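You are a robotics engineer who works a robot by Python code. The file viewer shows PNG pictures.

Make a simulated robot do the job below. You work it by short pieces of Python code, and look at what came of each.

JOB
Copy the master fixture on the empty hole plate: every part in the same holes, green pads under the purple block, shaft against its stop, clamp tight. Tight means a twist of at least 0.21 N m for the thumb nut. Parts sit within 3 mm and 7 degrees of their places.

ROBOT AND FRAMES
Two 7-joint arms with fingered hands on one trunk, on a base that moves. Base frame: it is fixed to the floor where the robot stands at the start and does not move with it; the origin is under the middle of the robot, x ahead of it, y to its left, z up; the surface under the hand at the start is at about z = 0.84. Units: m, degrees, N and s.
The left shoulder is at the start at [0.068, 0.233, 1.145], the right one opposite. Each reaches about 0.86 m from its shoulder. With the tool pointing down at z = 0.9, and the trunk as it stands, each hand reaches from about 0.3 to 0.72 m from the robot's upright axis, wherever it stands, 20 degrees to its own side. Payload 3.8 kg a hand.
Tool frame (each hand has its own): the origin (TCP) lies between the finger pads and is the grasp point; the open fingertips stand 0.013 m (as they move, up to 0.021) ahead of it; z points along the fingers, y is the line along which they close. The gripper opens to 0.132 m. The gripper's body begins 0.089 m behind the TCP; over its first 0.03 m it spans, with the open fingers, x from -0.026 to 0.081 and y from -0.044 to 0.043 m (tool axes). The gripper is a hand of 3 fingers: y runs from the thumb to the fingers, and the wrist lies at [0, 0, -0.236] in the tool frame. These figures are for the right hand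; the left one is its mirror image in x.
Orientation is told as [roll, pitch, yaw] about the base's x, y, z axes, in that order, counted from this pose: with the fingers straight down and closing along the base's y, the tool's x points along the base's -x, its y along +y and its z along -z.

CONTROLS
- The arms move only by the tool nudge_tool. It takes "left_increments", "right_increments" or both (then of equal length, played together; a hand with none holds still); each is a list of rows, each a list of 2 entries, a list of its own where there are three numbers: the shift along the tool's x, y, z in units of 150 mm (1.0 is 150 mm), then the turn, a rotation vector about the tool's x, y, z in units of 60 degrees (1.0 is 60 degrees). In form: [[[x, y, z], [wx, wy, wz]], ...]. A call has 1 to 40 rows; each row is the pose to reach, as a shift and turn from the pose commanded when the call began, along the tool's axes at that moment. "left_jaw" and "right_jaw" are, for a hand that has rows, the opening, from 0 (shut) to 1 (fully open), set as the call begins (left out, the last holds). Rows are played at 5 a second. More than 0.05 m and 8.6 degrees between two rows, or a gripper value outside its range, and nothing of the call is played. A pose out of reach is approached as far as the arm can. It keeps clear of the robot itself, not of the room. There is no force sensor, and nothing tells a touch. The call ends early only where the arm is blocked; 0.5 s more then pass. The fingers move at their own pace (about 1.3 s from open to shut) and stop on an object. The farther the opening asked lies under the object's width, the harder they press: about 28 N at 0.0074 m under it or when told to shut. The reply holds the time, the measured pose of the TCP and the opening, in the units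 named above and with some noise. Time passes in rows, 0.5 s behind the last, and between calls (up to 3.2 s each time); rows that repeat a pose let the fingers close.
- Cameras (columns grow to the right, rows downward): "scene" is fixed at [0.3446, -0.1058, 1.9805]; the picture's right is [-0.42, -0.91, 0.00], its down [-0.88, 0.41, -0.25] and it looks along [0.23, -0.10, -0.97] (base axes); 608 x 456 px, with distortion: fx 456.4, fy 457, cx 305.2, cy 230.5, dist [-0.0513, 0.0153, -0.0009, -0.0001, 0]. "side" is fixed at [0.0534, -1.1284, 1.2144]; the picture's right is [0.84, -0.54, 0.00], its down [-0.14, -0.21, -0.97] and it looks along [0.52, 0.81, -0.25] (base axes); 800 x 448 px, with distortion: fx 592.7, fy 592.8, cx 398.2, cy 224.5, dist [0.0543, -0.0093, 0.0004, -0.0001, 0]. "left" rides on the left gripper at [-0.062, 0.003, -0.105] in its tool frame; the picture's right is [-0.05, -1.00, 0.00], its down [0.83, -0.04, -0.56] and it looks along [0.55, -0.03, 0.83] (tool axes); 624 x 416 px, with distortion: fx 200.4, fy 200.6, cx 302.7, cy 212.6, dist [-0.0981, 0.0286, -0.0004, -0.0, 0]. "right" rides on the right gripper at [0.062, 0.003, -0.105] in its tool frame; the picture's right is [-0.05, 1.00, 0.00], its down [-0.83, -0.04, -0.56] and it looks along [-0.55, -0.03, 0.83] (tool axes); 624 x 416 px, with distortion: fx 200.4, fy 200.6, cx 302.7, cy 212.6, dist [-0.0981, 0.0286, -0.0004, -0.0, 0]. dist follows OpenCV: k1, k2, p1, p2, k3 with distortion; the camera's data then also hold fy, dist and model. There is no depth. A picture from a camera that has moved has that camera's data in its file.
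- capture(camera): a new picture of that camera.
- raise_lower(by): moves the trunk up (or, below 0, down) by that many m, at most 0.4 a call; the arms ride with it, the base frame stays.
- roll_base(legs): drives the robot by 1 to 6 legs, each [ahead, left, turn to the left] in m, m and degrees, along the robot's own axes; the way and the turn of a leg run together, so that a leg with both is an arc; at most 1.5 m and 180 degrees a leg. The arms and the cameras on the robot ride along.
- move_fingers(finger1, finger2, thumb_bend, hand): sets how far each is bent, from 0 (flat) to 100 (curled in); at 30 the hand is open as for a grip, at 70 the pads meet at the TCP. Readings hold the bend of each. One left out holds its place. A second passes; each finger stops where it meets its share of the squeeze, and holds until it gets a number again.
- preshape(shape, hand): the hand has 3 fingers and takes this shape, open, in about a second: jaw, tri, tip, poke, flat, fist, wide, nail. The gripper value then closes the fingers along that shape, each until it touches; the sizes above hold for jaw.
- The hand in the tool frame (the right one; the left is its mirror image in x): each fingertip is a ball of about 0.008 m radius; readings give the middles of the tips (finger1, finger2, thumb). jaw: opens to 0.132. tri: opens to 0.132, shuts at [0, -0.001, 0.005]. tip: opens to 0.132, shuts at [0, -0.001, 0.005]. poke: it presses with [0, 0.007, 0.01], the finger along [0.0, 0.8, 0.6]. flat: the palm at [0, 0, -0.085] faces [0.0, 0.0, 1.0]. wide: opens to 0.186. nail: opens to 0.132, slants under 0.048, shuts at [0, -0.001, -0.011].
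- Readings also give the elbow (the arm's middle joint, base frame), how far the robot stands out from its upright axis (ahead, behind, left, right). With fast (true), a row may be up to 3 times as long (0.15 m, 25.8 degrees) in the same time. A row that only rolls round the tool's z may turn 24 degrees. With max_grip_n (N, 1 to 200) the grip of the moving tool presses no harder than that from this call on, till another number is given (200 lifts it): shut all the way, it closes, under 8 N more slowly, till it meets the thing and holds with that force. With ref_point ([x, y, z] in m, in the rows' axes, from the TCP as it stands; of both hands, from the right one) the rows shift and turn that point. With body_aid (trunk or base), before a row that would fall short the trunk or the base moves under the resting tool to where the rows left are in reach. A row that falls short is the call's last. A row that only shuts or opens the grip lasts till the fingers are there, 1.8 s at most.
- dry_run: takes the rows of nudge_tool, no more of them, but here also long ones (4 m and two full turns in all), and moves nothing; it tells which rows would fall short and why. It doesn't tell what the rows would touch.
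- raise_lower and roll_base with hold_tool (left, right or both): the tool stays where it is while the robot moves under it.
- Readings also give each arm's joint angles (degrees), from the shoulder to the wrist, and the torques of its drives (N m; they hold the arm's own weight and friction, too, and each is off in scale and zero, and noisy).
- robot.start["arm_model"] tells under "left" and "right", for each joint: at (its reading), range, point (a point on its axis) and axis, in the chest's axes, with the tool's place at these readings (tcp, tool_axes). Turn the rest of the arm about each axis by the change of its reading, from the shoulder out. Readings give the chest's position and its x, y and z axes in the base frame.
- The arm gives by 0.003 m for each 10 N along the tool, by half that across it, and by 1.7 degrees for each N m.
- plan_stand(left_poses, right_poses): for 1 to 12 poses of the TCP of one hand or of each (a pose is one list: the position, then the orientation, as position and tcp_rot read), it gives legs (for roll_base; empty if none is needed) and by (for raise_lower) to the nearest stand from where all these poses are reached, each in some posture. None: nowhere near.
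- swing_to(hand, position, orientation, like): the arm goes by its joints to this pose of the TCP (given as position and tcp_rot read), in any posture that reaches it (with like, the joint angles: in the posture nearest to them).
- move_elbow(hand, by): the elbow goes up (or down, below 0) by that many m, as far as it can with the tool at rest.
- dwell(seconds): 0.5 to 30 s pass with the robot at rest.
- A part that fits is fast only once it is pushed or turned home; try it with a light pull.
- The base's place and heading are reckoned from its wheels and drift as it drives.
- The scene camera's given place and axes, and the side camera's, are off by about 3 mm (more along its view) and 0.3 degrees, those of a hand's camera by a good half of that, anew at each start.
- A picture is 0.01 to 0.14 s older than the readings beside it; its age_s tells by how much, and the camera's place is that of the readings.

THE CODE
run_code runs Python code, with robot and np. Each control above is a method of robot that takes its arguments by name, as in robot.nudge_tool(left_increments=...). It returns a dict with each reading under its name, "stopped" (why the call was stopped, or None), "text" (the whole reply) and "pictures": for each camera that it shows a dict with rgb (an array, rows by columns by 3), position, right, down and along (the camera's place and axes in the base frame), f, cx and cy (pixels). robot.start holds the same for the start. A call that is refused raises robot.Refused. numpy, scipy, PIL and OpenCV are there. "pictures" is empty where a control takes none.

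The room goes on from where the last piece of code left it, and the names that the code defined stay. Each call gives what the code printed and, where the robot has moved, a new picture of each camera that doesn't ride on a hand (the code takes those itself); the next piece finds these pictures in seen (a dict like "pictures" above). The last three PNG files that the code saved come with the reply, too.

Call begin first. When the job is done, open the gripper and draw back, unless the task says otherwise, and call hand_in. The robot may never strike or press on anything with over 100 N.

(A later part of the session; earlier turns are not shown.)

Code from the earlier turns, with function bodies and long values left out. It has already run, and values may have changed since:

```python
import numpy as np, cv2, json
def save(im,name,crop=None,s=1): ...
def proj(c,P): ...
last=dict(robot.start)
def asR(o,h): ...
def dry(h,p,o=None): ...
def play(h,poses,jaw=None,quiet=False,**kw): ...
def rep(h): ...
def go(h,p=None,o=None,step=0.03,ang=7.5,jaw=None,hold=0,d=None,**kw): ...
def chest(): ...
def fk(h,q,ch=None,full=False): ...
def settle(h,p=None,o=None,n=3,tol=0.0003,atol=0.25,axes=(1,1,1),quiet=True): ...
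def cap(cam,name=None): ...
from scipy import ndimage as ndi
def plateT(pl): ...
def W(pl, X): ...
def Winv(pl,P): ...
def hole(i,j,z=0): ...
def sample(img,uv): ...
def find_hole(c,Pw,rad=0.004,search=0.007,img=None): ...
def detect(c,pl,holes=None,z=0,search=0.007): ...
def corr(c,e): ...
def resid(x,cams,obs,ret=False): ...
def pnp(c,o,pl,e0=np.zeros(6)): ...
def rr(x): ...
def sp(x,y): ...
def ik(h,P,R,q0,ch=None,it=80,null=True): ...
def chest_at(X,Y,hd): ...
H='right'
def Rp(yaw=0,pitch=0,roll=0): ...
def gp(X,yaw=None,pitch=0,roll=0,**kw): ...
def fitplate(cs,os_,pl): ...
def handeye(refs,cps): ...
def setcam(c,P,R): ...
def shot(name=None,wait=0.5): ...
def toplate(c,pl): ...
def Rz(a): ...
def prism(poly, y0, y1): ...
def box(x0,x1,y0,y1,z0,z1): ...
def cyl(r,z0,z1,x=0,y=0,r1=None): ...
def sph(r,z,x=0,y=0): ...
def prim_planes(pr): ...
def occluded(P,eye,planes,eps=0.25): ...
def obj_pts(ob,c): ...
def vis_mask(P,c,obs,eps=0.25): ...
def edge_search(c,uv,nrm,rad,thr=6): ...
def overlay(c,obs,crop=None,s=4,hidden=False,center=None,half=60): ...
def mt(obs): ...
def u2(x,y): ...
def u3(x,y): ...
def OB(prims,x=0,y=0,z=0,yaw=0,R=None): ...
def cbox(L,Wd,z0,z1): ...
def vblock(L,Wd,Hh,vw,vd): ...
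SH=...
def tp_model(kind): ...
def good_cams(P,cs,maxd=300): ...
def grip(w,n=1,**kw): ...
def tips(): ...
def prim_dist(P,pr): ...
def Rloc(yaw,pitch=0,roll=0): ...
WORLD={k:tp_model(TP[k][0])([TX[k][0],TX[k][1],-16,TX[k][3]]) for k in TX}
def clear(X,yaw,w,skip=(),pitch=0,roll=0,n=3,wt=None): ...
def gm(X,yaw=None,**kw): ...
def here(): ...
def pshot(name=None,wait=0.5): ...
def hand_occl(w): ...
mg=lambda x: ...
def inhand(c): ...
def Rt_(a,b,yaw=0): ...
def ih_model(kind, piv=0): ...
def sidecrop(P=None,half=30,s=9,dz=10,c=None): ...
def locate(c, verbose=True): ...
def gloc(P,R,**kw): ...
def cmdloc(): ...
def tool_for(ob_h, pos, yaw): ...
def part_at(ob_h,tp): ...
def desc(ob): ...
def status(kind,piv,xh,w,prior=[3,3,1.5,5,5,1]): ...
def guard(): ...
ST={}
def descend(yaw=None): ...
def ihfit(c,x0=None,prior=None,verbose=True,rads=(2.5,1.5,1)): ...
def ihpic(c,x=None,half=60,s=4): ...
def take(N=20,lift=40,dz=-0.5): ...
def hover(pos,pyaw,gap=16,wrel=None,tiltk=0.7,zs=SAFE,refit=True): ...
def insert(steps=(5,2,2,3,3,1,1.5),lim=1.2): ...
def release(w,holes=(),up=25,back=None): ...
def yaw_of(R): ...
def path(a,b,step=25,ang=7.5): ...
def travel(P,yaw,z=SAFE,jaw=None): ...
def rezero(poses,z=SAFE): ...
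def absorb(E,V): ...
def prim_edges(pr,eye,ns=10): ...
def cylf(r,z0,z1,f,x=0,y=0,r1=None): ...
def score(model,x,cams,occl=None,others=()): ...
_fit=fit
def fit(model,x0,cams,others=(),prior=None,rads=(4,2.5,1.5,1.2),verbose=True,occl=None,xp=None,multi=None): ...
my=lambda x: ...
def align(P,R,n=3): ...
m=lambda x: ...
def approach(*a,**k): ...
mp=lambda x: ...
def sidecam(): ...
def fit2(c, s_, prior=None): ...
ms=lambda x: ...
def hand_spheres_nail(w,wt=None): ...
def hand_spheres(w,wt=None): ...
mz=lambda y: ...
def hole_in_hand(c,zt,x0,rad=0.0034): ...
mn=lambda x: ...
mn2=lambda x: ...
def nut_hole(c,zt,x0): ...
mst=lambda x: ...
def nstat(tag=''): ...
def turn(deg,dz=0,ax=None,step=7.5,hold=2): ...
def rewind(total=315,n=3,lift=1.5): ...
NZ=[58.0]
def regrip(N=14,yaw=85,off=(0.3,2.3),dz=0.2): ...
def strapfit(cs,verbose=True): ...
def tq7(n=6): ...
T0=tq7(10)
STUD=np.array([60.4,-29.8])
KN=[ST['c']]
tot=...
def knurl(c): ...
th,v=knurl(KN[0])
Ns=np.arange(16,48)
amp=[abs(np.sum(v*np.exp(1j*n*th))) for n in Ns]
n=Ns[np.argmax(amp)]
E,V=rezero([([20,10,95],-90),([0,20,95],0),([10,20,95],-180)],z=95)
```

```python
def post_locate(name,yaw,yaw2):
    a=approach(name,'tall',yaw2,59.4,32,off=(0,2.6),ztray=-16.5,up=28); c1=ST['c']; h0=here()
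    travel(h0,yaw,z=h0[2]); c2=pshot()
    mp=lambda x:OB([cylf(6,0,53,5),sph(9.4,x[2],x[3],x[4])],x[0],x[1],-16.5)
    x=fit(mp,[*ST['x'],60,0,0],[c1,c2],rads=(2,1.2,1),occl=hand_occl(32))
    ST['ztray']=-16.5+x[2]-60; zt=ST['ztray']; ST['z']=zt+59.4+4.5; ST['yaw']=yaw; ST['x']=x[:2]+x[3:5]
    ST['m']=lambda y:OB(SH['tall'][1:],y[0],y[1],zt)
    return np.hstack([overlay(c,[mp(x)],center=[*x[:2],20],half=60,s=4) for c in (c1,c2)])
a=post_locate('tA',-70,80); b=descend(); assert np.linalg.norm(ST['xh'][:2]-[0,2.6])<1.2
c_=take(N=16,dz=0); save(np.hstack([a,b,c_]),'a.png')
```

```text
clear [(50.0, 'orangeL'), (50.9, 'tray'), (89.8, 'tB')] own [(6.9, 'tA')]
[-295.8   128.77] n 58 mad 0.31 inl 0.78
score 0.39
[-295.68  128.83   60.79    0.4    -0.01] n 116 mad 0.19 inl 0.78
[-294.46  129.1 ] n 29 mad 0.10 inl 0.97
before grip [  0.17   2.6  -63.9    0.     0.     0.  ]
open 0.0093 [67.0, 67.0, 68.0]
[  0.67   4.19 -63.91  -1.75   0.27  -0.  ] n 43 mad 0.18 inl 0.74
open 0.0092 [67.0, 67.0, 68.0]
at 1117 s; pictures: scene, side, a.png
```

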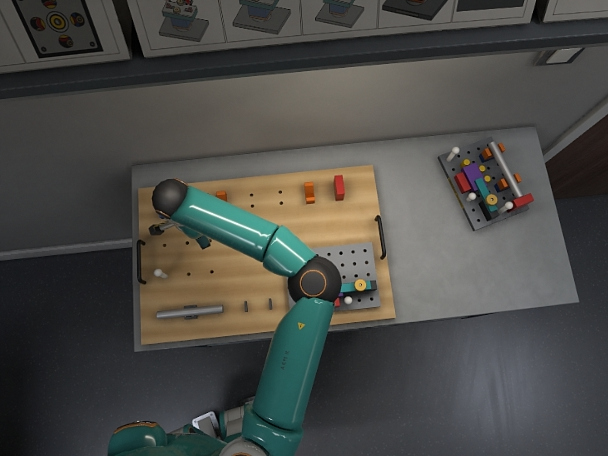

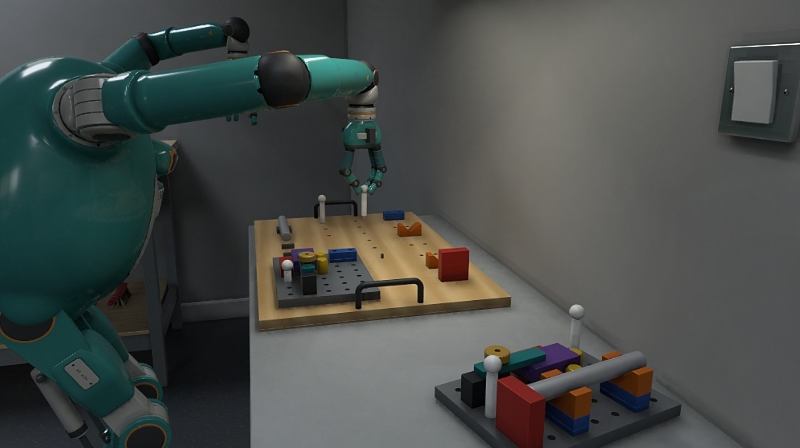

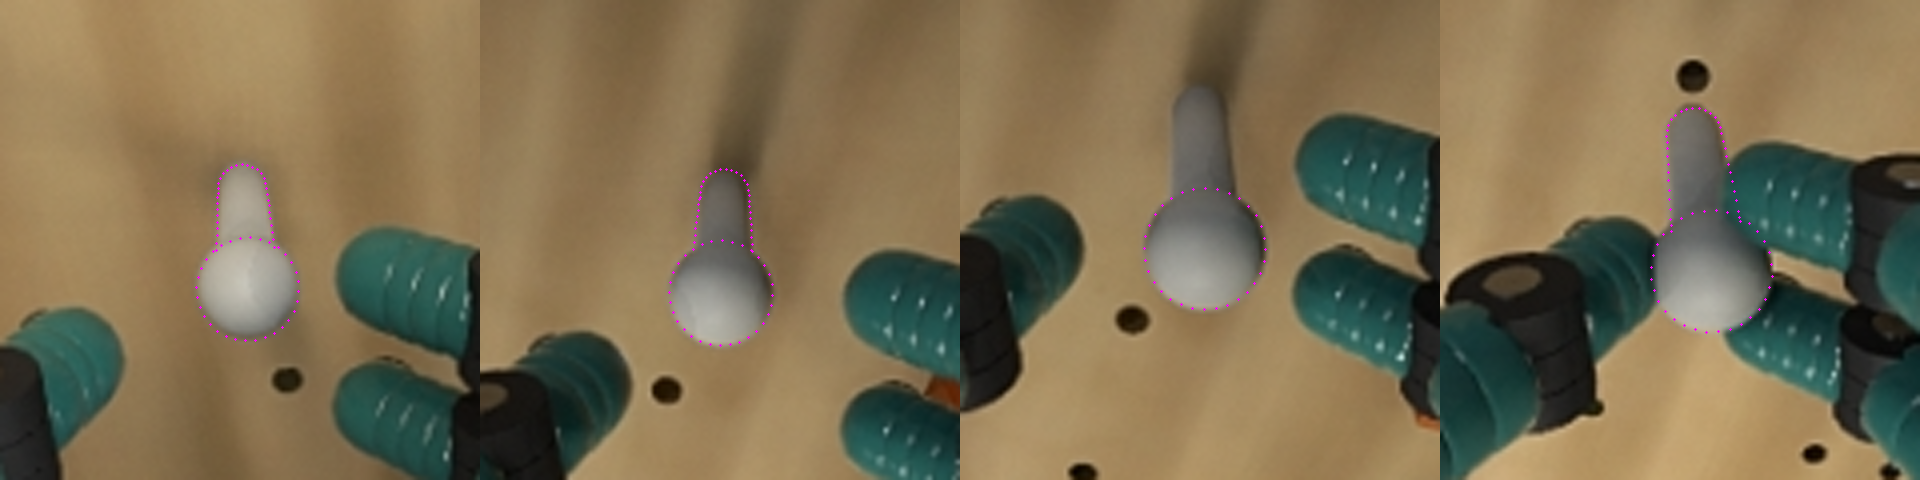

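```python
SH['tall']=[cylf(6,0,53,5),sph(9.4,60),cylf(3.9,-9,0,5)]
b=hover([90,0,0],20,wrel=25,zs=150); x,im=fit2(ST['c'],sidecam(),prior=[2,2,1,3,3,0.1]); save(np.hstack([b,im]),'a.png')
```

```text
tool yaw -70.0 clear closed [(14.2, 'strap'), (15.9, 'nut'), (19.6, 'black')] open [(15.3, 'strap'), (16.8, 'nut'), (19.5, 'black')]
[  0.74   4.21 -63.89  -1.6    0.26  -0.  ] n 52 mad 0.17 inl 0.83
aligned: err [-0.08  0.14  0.3 ] [-0.17 -0.06 -0.14] mean off [ 0.03 -0.5  -0.4 ] sd [0.33 0.27 0.22]
part (array([89.97,  0.04, 16.29]), array([-0.7,  0.1, 19.9]))
[ -0.25   3.93 -62.42  -0.84  -0.05   0.  ] n 141 mad 0.18 inl 0.89
two-view part (array([89.18,  0.37, 17.75]), array([ 0.2, -0.2, 19.9])) pin tip [89.21  0.41  7.75]
at 1128 s; pictures: scene, side, a.png
```

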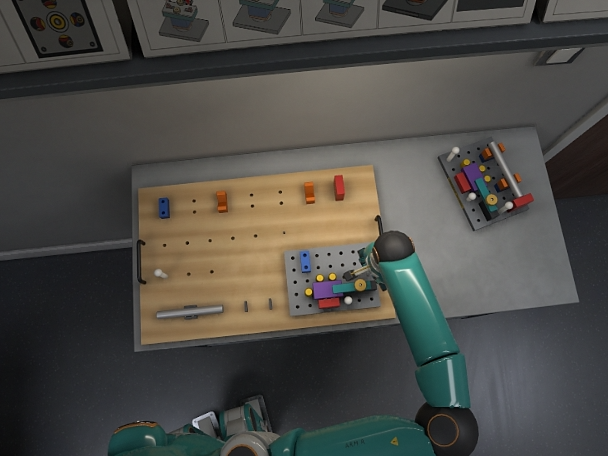

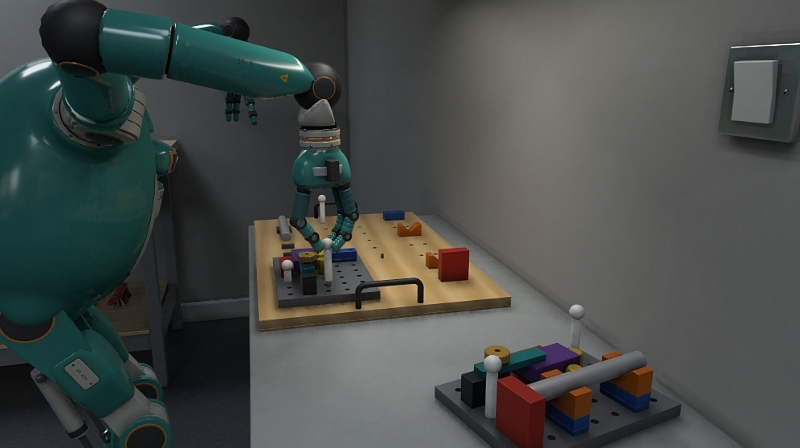

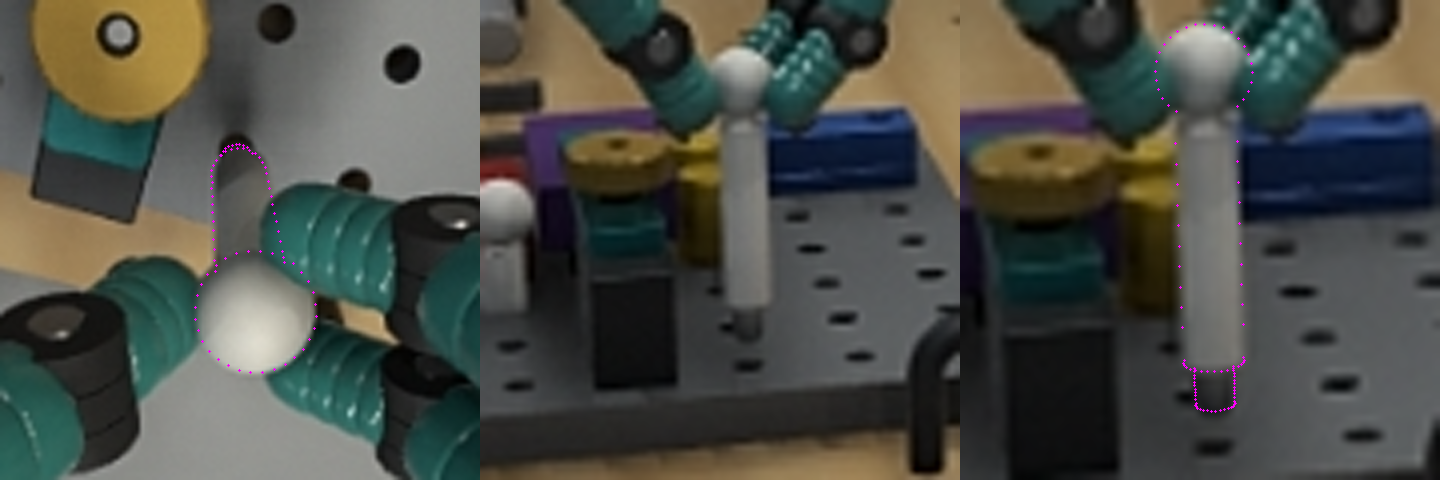

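```python
ST['xh']=x; ST['gap']=17.4; SH['tall']=SH['tall'][:2]
Pc,Rc_=cmdloc(); gloc(Pc+[0.65,-0.25,0],Rc_,quiet=True)
a=insert(steps=(5.4,2,2,2,3,2,1,1),lim=1.4); save(a,'a.png')
```

```text
gap 12.0 defl [ 0.4  -1.06  0.02] inhand d [ 0.   0.  -0.1  0.1 -0.1  0. ] part (array([90.32, -0.46, 12.42]), array([ 0.2, -0.3, 19.9]))
gap 10.0 defl [ 0.33  0.1  -0.06] inhand d [ 0.  -0.  -0.   0.1 -0.   0. ] part (array([90.25,  0.66, 10.35]), array([ 0.2, -0.3, 19.9]))
gap 8.0 defl [ 0.42  0.12 -0.65] inhand d [ 0.  -0.1  0.  -0.3  0.1 -0. ] part (array([90.35,  0.22,  7.83]), array([-0.1, -0.2, 19.9]))
gap 6.0 defl [ 0.4   0.09 -0.72] inhand d [ 0.  -0.1  0.  -0.2  0.  -0. ] part (array([90.42,  0.26,  5.75]), array([-0.1, -0.2, 19.9]))
gap 3.0 defl [ 0.23 -0.82 -0.29] inhand d [ 0.  -0.  -0.   0.2  0.2 -0. ] part (array([89.96, -0.28,  3.13]), array([ 0.3, -0.1, 19.9]))
gap 1.0 defl [-0.54 -0.81 -0.4 ] inhand d [ 0.1 -0.  -0.1  0.1 -0.1  0. ] part (array([89.58, -0.18,  0.98]), array([ 0.3, -0.4, 19.8]))
gap -0.0 defl [-0.6  -0.8  -0.36] inhand d [ 0.2 -0.1 -0.1  0.2  0.1  0. ] part (array([89.3 , -0.25,  0.01]), array([ 0.3, -0.1, 19.9]))
gap -1.0 defl [-0.17 -0.69  0.37] inhand d [ 0.2 -0.1  0.   0.1  0.3 -0. ] part (array([89.7 , -0.25, -0.16]), array([ 0.2,  0. , 19.8]))
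at 1136 s; pictures: scene, side, a.png
```

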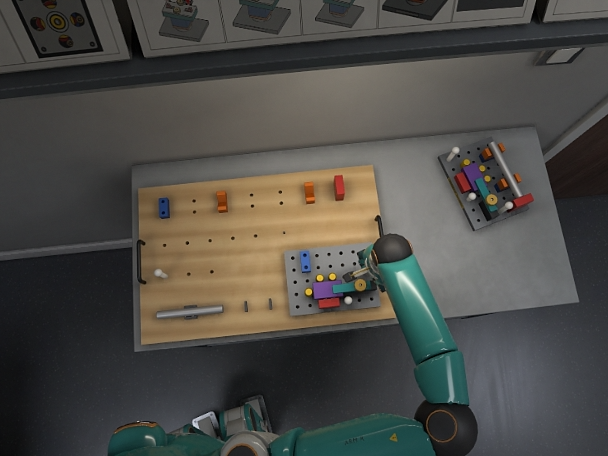

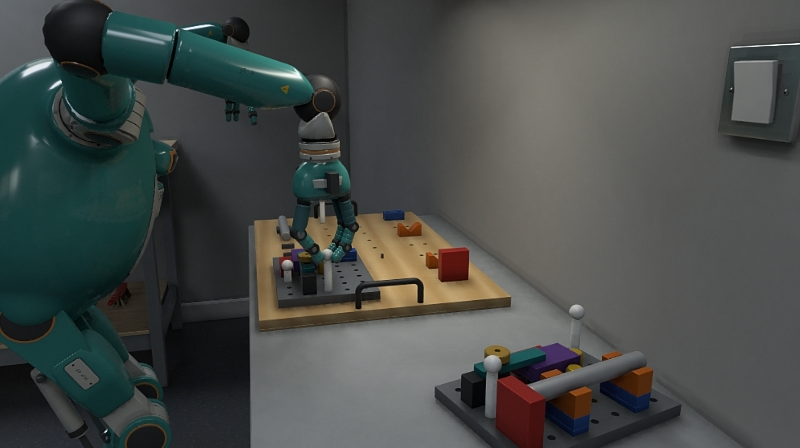

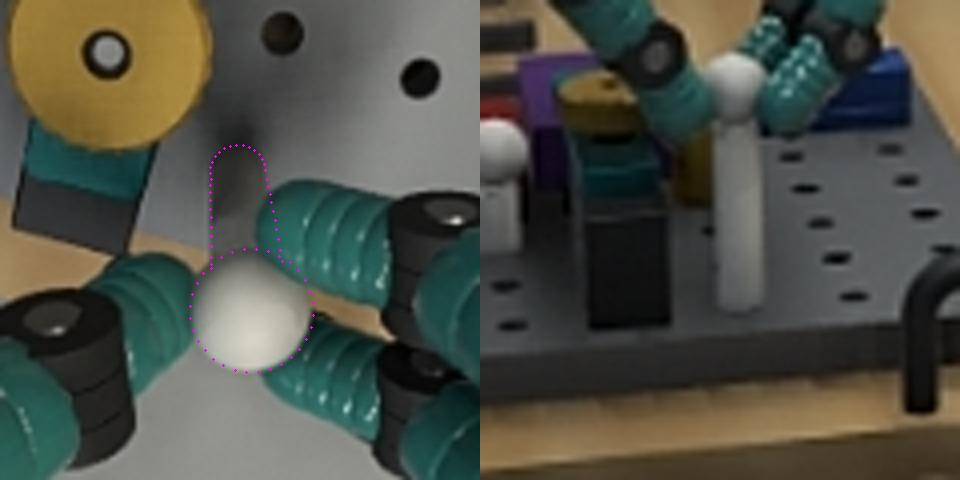

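```python
print(here())
```

```text
[91.2896 -3.4271 61.8023]
at 1136 s; pictures: none, as the robot has not moved
```

```python
a=insert(steps=(0.8,)); b=release(25,[(6,2)]); save(np.vstack([a,b]) if a.shape[1]==b.shape[1] else b,'a.png')
```

```text
gap -1.8 defl [-0.29 -0.67  0.97] inhand d [ 0.3 -0.1  0.1 -0.1  0.4 -0. ] part (array([89.65, -0.33, -0.31]), array([ 0.1,  0.1, 19.8]))
open 0.0259
locate n 12 mad 0.03 true [91.78 -3.76 85.95] true-cmd [ 0.49 -0.34 -0.72] [-0.13 -0.21 -0.36]
[89.35 -0.46  0.76 19.99] n 58 mad 0.12 inl 0.95
at 1141 s; pictures: scene, side, a.png
```

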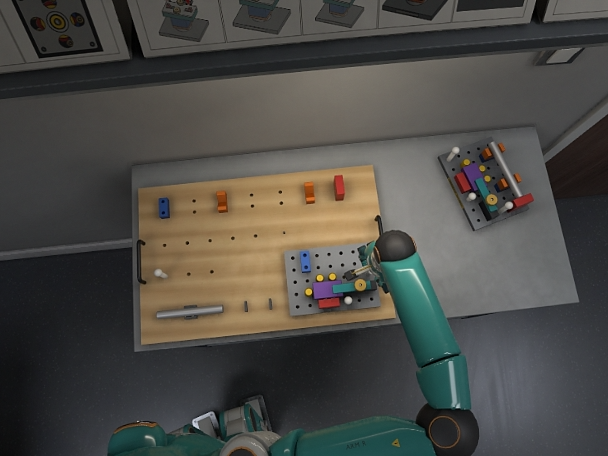

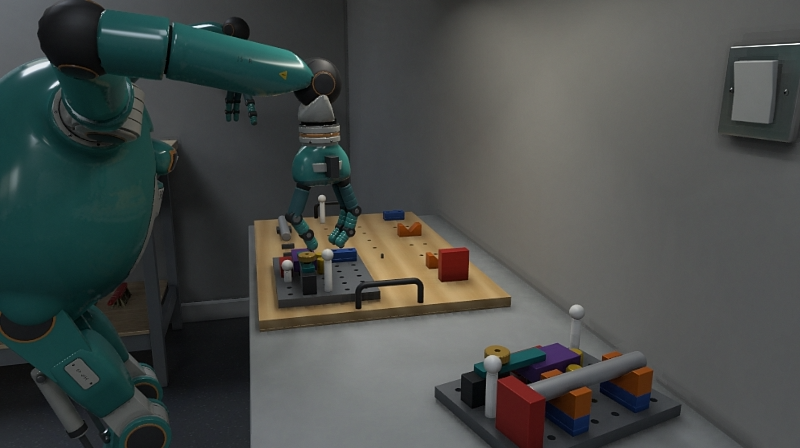

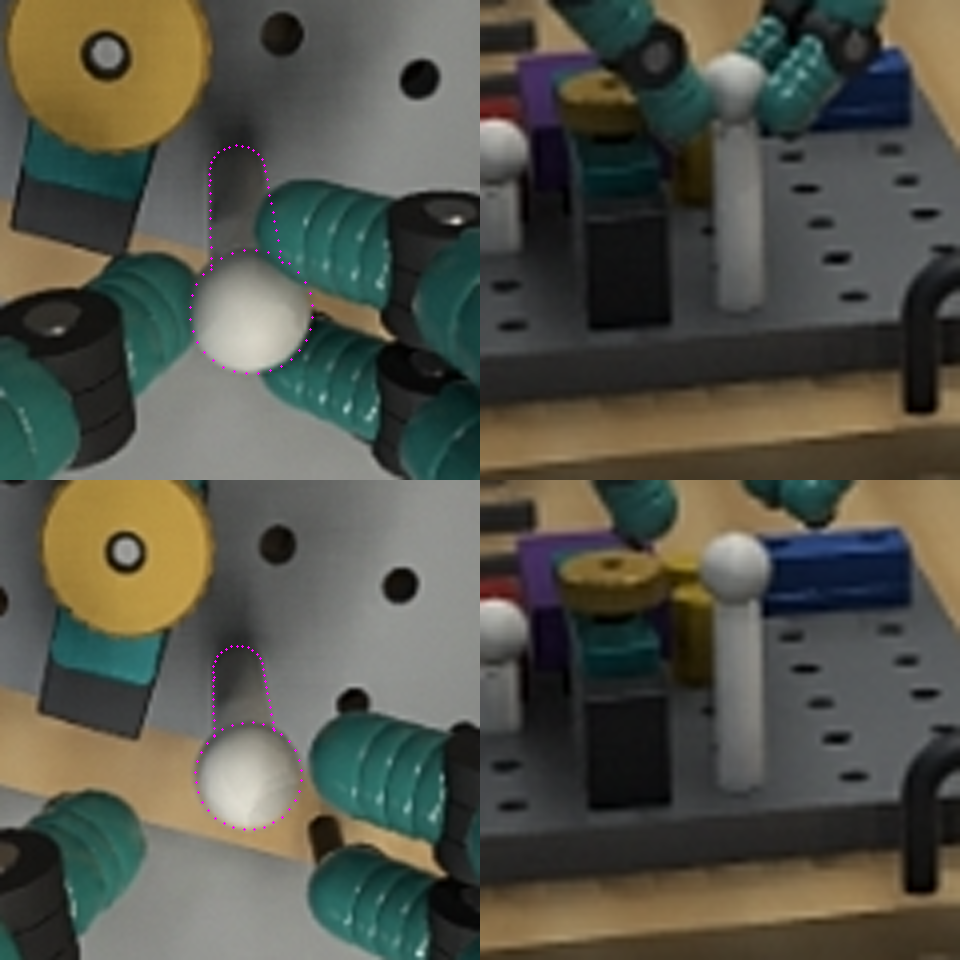

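```python
print({k:np.round(v[1],1).tolist() for k,v in WORLD.items()}); print(SH['orange'],SH['blue'],SH.keys())
go(H,d=[0,0,0.04],quiet=True)
ST['pin']=10
a=approach('blueL','blue',0,16.5,33,off=(0,0.3),rnd=False); save(a,'a.png')
```

```text
{'blueL': [-405.1, 225.1, -16.0], 'orangeL': [-254.7, 224.8, -16.0], 'orangeR': [-30.3, 223.8, -16.0], 'redtall': [44.6, 225.3, -16.0], 'g2': [-30.0, -30.0, 0.0], 'tB': [-410.5, 49.7, -16.0], 'shaft': [-350.0, -48.0, -6.0], 'handleR': [0.0, 0.0, 0.0], 'handleL': [0.0, 0.0, 0.0], 'peg': [-104.0, 129.0, -16.0], 'plate': [0.0, 0.0, 0.0], 'tray': [0.0, 0.0, 0.0], 'g1': [0.0, -30.0, 0.0], 'redlow': [-15.0, -60.0, 0.0], 'y2': [-30.0, 0.0, 0.0], 'y1': [0.0, 0.0, 0.0], 'y3': [-60.0, -30.0, 0.0], 'purple': [-14.4, -30.0, 12.0], 'sh': [30.0, -60.0, 0.0], 'black': [75.0, -30.0, 0.0], 'blueR': [-60.0, 45.0, 0.0], 'strap': [61.1, -30.4, 32.0], 'nut': [60.0, -30.0, 40.0], 'tA': [90.0, 0.0, 0.0]}
[('poly', array([[-25., -11.,   0.],
       [  0., -11.,   0.],
       [  0., -11.,  10.],
       [-16., -11.,  26.],
       [-25., -11.,  26.],
       [-25.,  11.,   0.],
       [  0.,  11.,   0.],
       [  0.,  11.,  10.],
       [-16.,  11.,  26.],
       [-25.,  11.,  26.]])), ('poly', array([[ 25., -11.,   0.],
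       [  0., -11.,   0.],
       [  0., -11.,  10.],
       [ 16., -11.,  26.],
       [ 25., -11.,  26.],
       [ 25.,  11.,   0.],
       [  0.,  11.,   0.],
       [  0.,  11.,  10.],
       [ 16.,  11.,  26.],
       [ 25.,  11.,  26.]]))] [('poly', array([[-24.7, -10.7,   0. ],
       [ 24.7, -10.7,   0. ],
       [ 24.7, -10.7,  19.7],
       [-24.7, -10.7,  19.7],
       [-24.7,  10.7,   0. ],
       [ 24.7,  10.7,   0. ],
       [ 24.7,  10.7,  19.7],
       [-24.7,  10.7,  19.7]]))] dict_keys(['blue', 'redlow', 'redtall', 'black', 'orange', 'purple', 'strap', 'nut', 'yellow', 'green', 'tall', 'short'])
clear [(8.5, 'tray'), (78.3, 'handleL'), (80.5, 'orangeL')] own [(4.7, 'blueL')]
[-406.12  223.65   90.54] n 72 mad 0.15 inl 0.94
score 0.66
at 1149 s; pictures: scene, side, a.png
```

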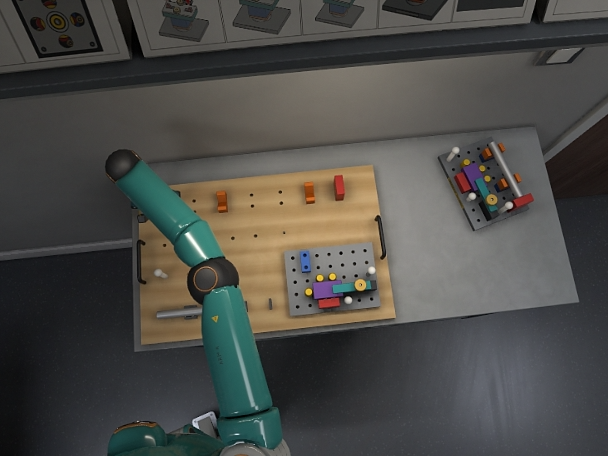

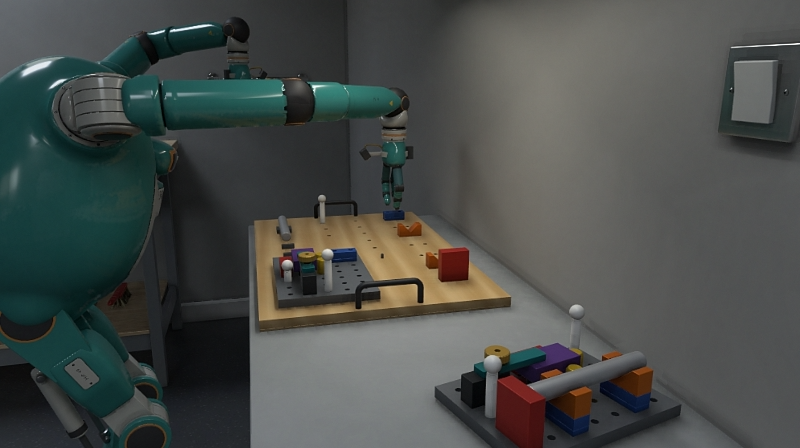

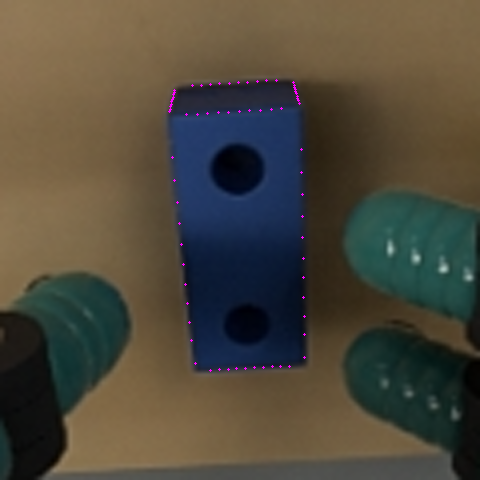

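```python
a=descend(); b=take(N=18); save(np.hstack([a,b]) if a.shape[0]==b.shape[0] else b,'a.png')
```

```text
[-406.56  223.05   90.72] n 71 mad 0.15 inl 0.93
before grip [ -0.12   0.39 -21.     0.     0.     0.72]
open 0.0181 [65.0, 65.0, 65.0]
[ -0.56   0.32 -20.97  -0.22  -0.51   1.19] n 66 mad 0.22 inl 0.88
open 0.0181 [65.0, 65.0, 65.0]
at 1157 s; pictures: scene, side, a.png
```

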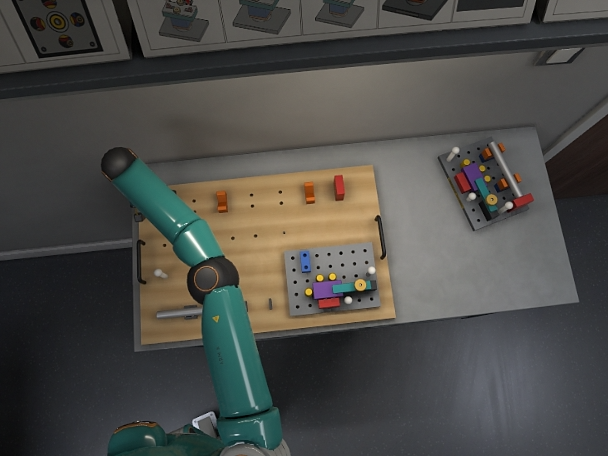

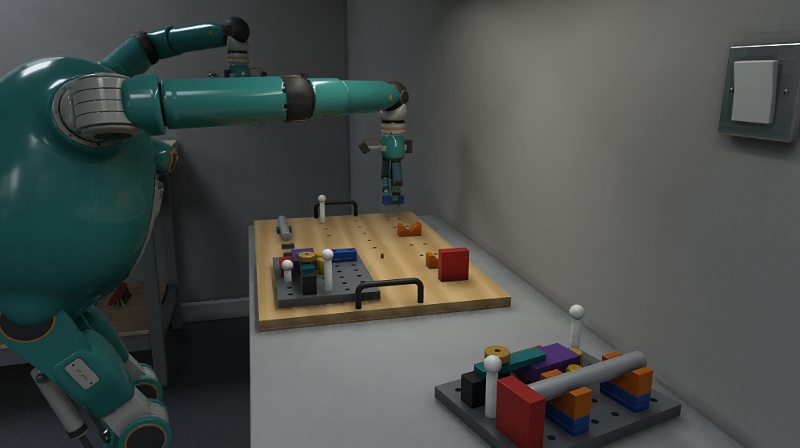

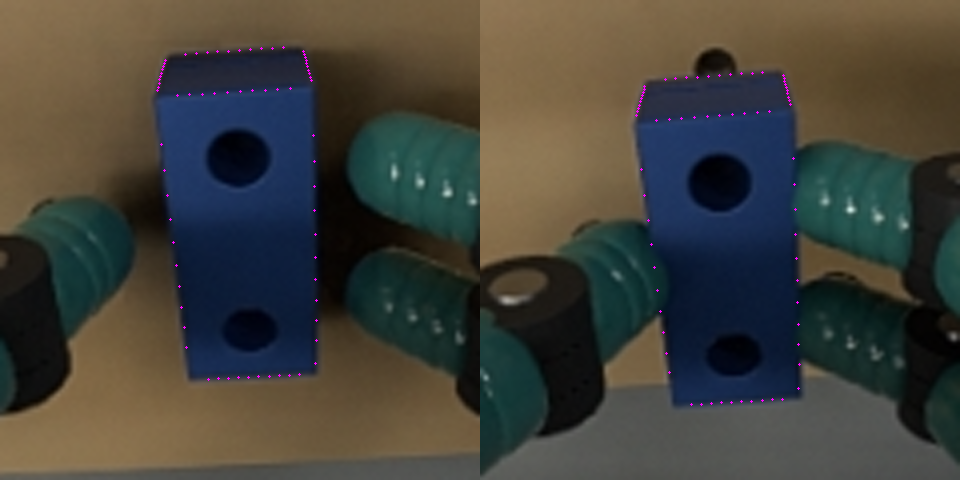

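```python
a=hover([30,45,0],90,wrel=27,zs=125); save(a,'a.png')
```

```text
tool yaw -1.2 clear closed [(8.5, 'plate'), (14.9, 'y1'), (24.5, 'tray')] open [(8.5, 'plate'), (15.0, 'y1'), (23.6, 'y2')]
[ -0.44   0.19 -20.85   0.55  -1.23   1.68] n 65 mad 0.16 inl 0.85
aligned: err [-0.34  0.26  0.3 ] [ 0.01 -0.11  0.02] mean off [-0.   -0.16 -0.03] sd [0.29 0.06 0.12]
part (array([29.71, 45.22, 16.3 ]), array([-0.1, -0.3, 90. ]))
at 1168 s; pictures: scene, side, a.png
```

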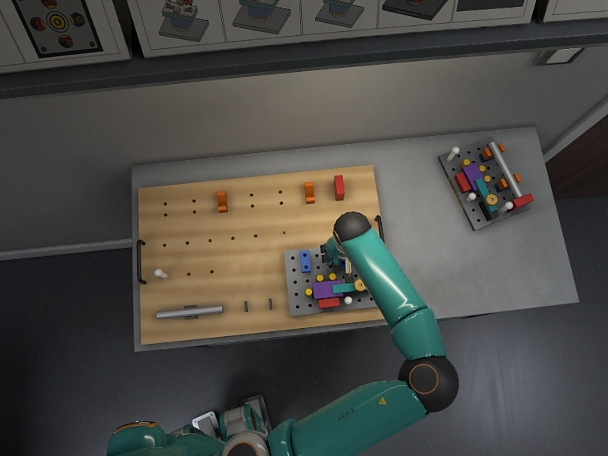

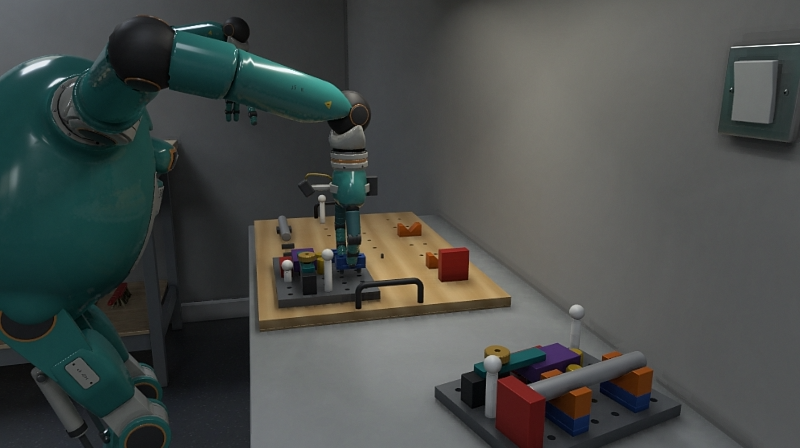

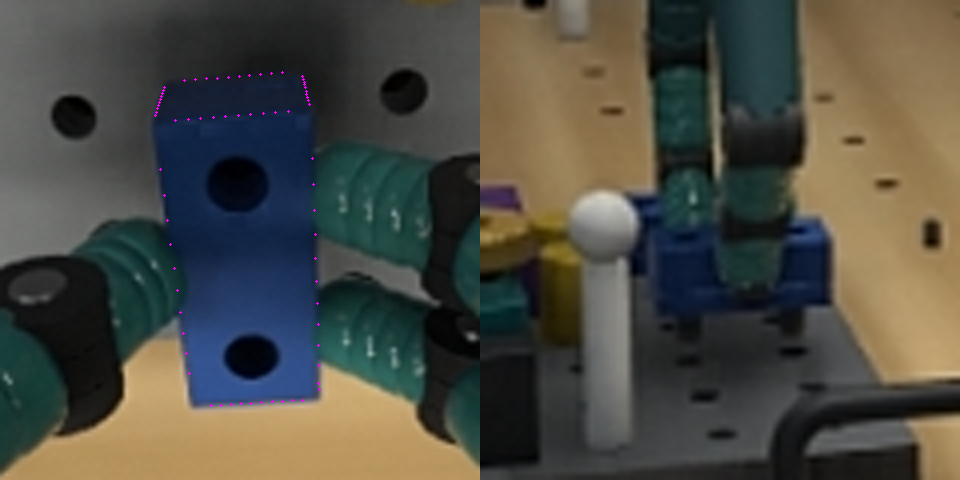

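```python
a=insert(steps=(5,2,2,3,3,1,1),lim=1.5); save(a,'a.png')
```

```text
gap 11.0 defl [-0.13  0.36  0.01] inhand d [-0.1 -0.1  0.5  0.5  0.1 -0.3] part (array([29.86, 45.4 , 11.56]), array([ 0.6, -0.4, 89.7]))
gap 9.0 defl [-0.19  0.53 -0.01] inhand d [-0.1 -0.   0.5  1.1  0.1  0.3] part (array([29.53, 45.6 ,  9.49]), array([ 1.1, -0.3, 90.3]))
gap 7.0 defl [-0.21  0.44  0.24] inhand d [-0.1 -0.1  0.4  0.4  0.1 -0.3] part (array([29.82, 45.51,  7.72]), array([ 0.4, -0.3, 89.7]))
gap 4.0 defl [-0.44 -0.3  -0.21] inhand d [-0.1 -0.   0.5  0.3 -0.  -0.2] part (array([29.53, 44.81,  4.36]), array([ 0.3, -0.5, 89.8]))
gap 1.0 defl [-0.33 -0.13 -0.16] inhand d [-0.2 -0.   0.6  0.2  0.2 -0.2] part (array([29.67, 44.81,  1.49]), array([ 0.1, -0.1, 89.9]))
gap 0.0 defl [-0.39 -0.05 -0.56] inhand d [-0.2 -0.2  0.7 -0.3 -0.1 -0.6] part (array([29.87, 44.96,  0.16]), array([-0.3, -0.4, 89.5]))
gap -1.0 defl [-0.33  0.01  0.22] inhand d [-0.1 -0.2  0.7 -0.6 -0.2 -0.8] part (array([30.08, 45.09, -0.04]), array([-0.6, -0.5, 89.2]))
at 1175 s; pictures: scene, side, a.png
```

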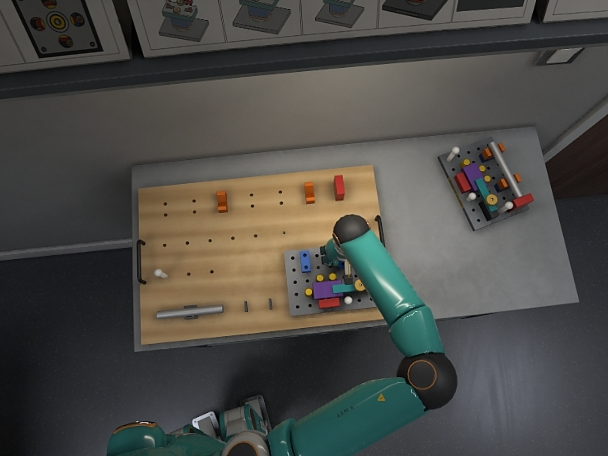

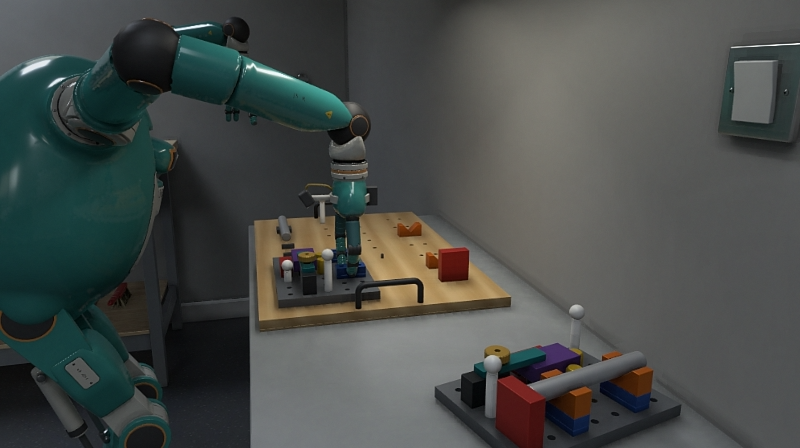

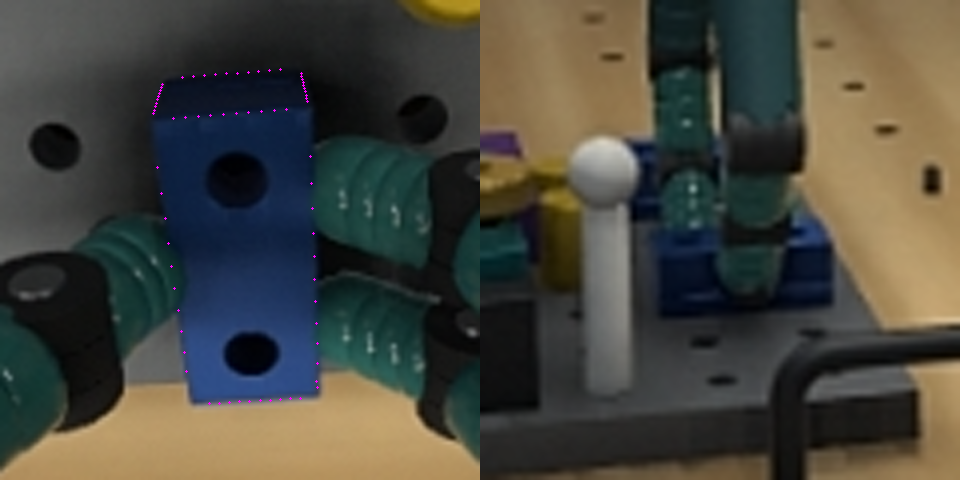

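```python
a=insert(steps=(0.8,),lim=1.5); b=release(27,[(4,3),(4,4)]); save(b,'a.png')
```

```text
gap -1.8 defl [-0.36 -0.03  0.94] inhand d [-0.1 -0.3  0.8 -0.4 -0.3 -0.8] part (array([30.04, 45.1 , -0.07]), array([-0.4, -0.6, 89.3]))
open 0.0262
locate n 10 mad 0.04 true [30.22 45.41 44.08] true-cmd [-0.06 -0.17 -0.7 ] [ 0.11 -0.18 -0.13]
[30.08 44.82  0.66 89.18] n 67 mad 0.09 inl 0.94
at 1180 s; pictures: scene, side, a.png
```

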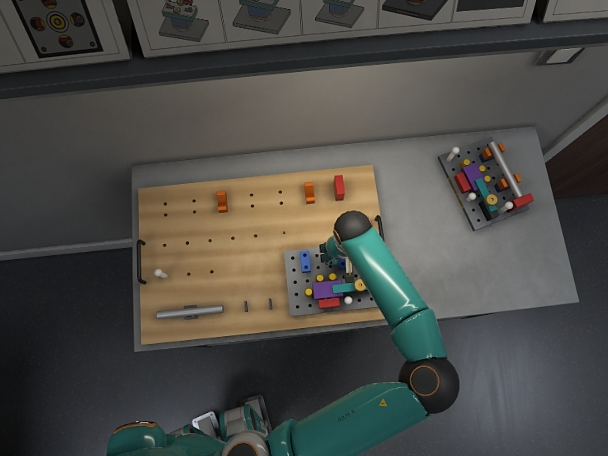

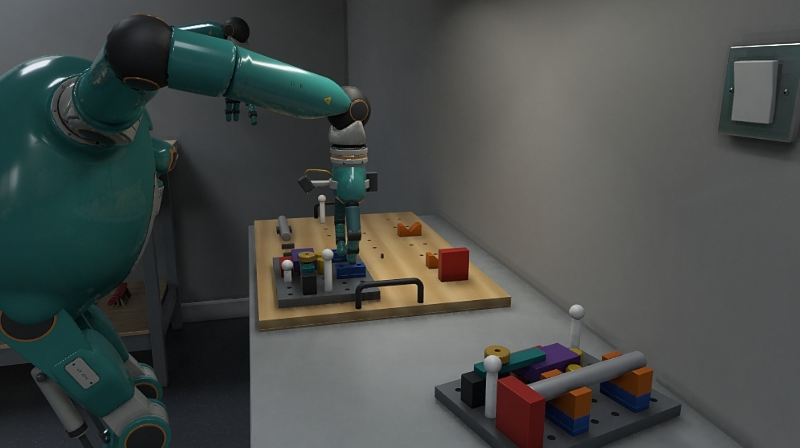

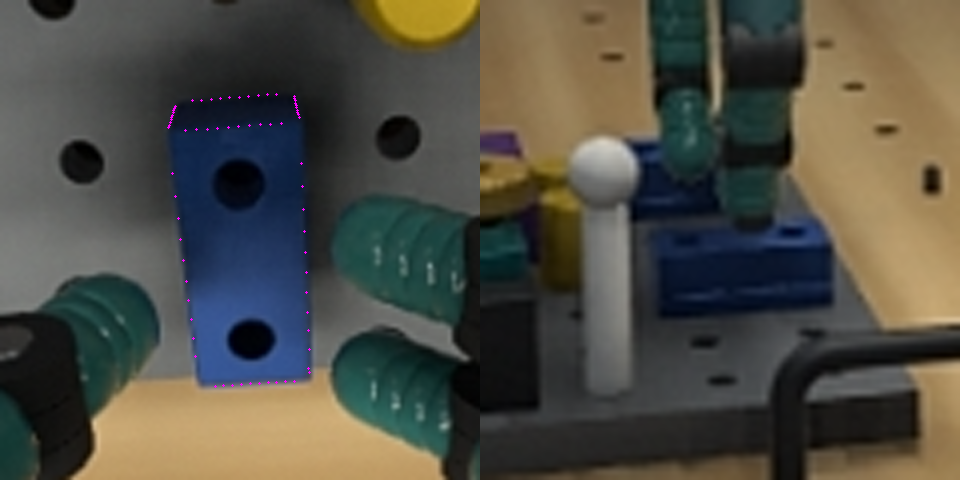

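```python
go(H,d=[0,0,0.04],quiet=True)
a=approach('orangeL','orange',0,12,33,off=(6,0.3),rnd=False,up=30); save(a,'a.png')
```

```text
clear [(4.0, 'tray'), (125.9, 'peg'), (149.8, 'orangeR')] own [(4.9, 'orangeL')]
[-255.62  223.53   90.45] n 169 mad 0.15 inl 0.92
score 0.58
at 1186 s; pictures: scene, side, a.png
```

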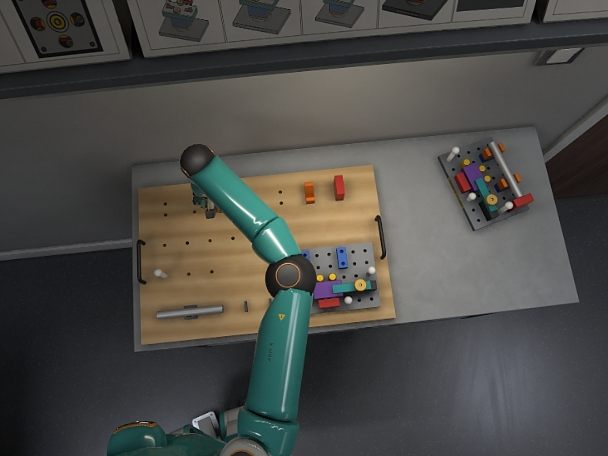

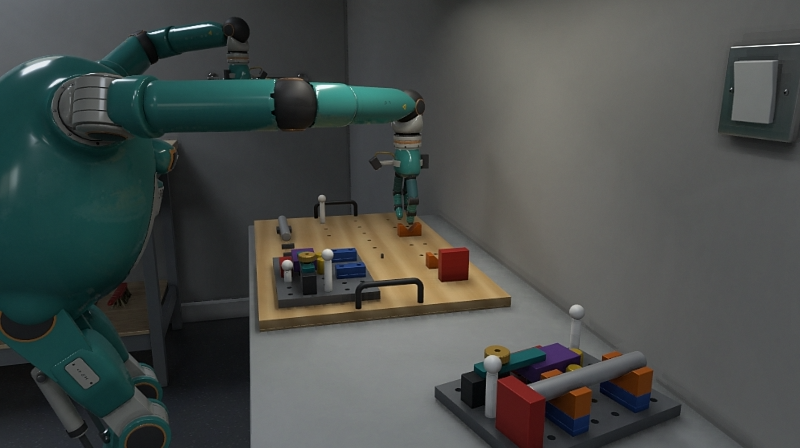

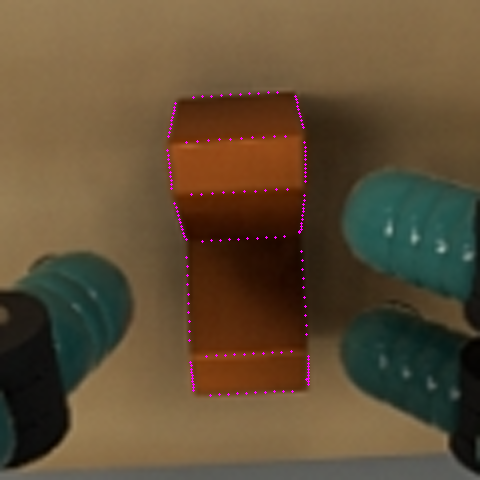

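```python
a=descend(); b=take(N=18); save(np.hstack([a,b,sidecrop(here()-[0,0,10],half=40,s=6,dz=0)]),'a.png')
```

```text
[-255.88  223.59   90.25] n 160 mad 0.19 inl 0.92
before grip [  6.06   0.56 -16.5    0.     0.     0.25]
open 0.0166 [64.0, 64.0, 66.0]
[  6.57   1.28 -16.98  -1.04  -0.45   1.61] n 146 mad 0.11 inl 0.92
open 0.0166 [64.0, 64.0, 66.0]
at 1194 s; pictures: scene, side, a.png
```

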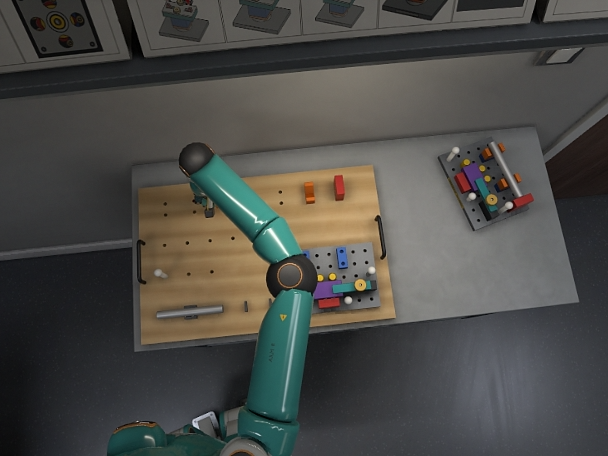

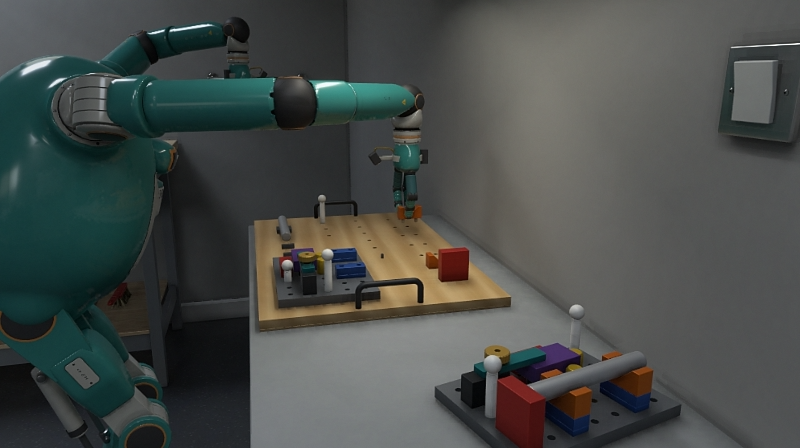

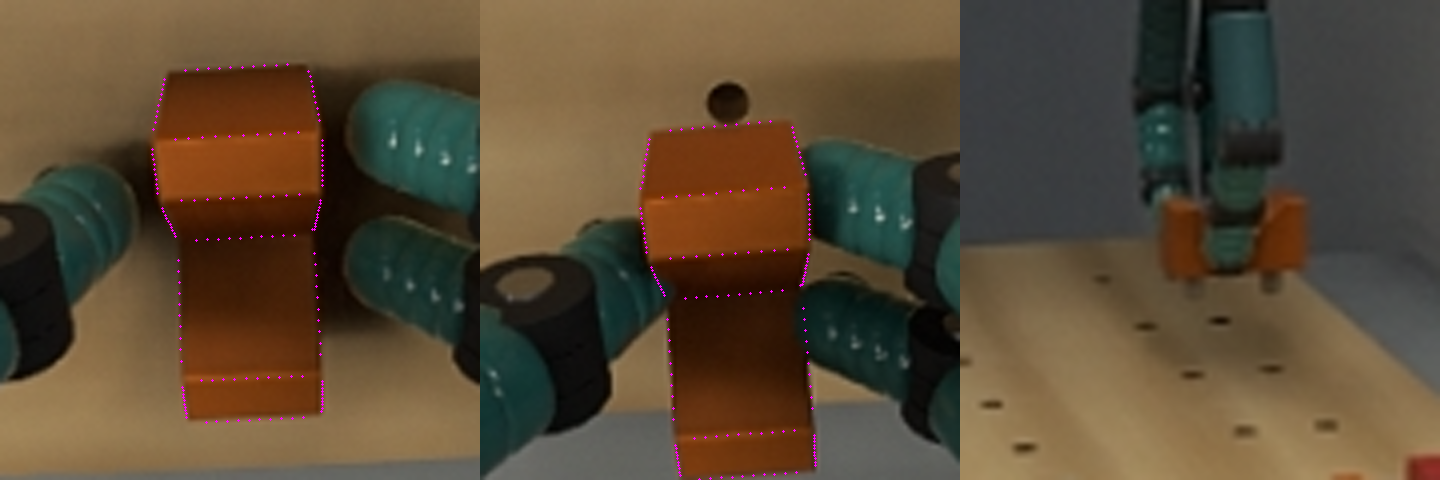

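```python
a=hover([-60,45,20],90,wrel=27,zs=110); save(a,'a.png'); print(last[H+'_opening'],last[H+'_bend'])
```

```text
tool yaw -1.6 clear closed [(5.9, 'blueR'), (22.1, 'y2'), (24.5, 'plate')] open [(8.6, 'blueR'), (21.1, 'y2'), (24.5, 'plate')]
[  6.46   1.09 -16.89  -0.45  -0.92   1.47] n 144 mad 0.11 inl 0.97
aligned: err [-0.29  0.47 -0.59] [-0.24  0.03 -0.14] mean off [0.43 0.18 0.37] sd [0.12 0.12 0.1 ]
part (array([-60.32,  45.36,  35.38]), array([-0.2,  0. , 89.9]))
0.0166 [65.0, 64.0, 66.0]
at 1203 s; pictures: scene, side, a.png
```

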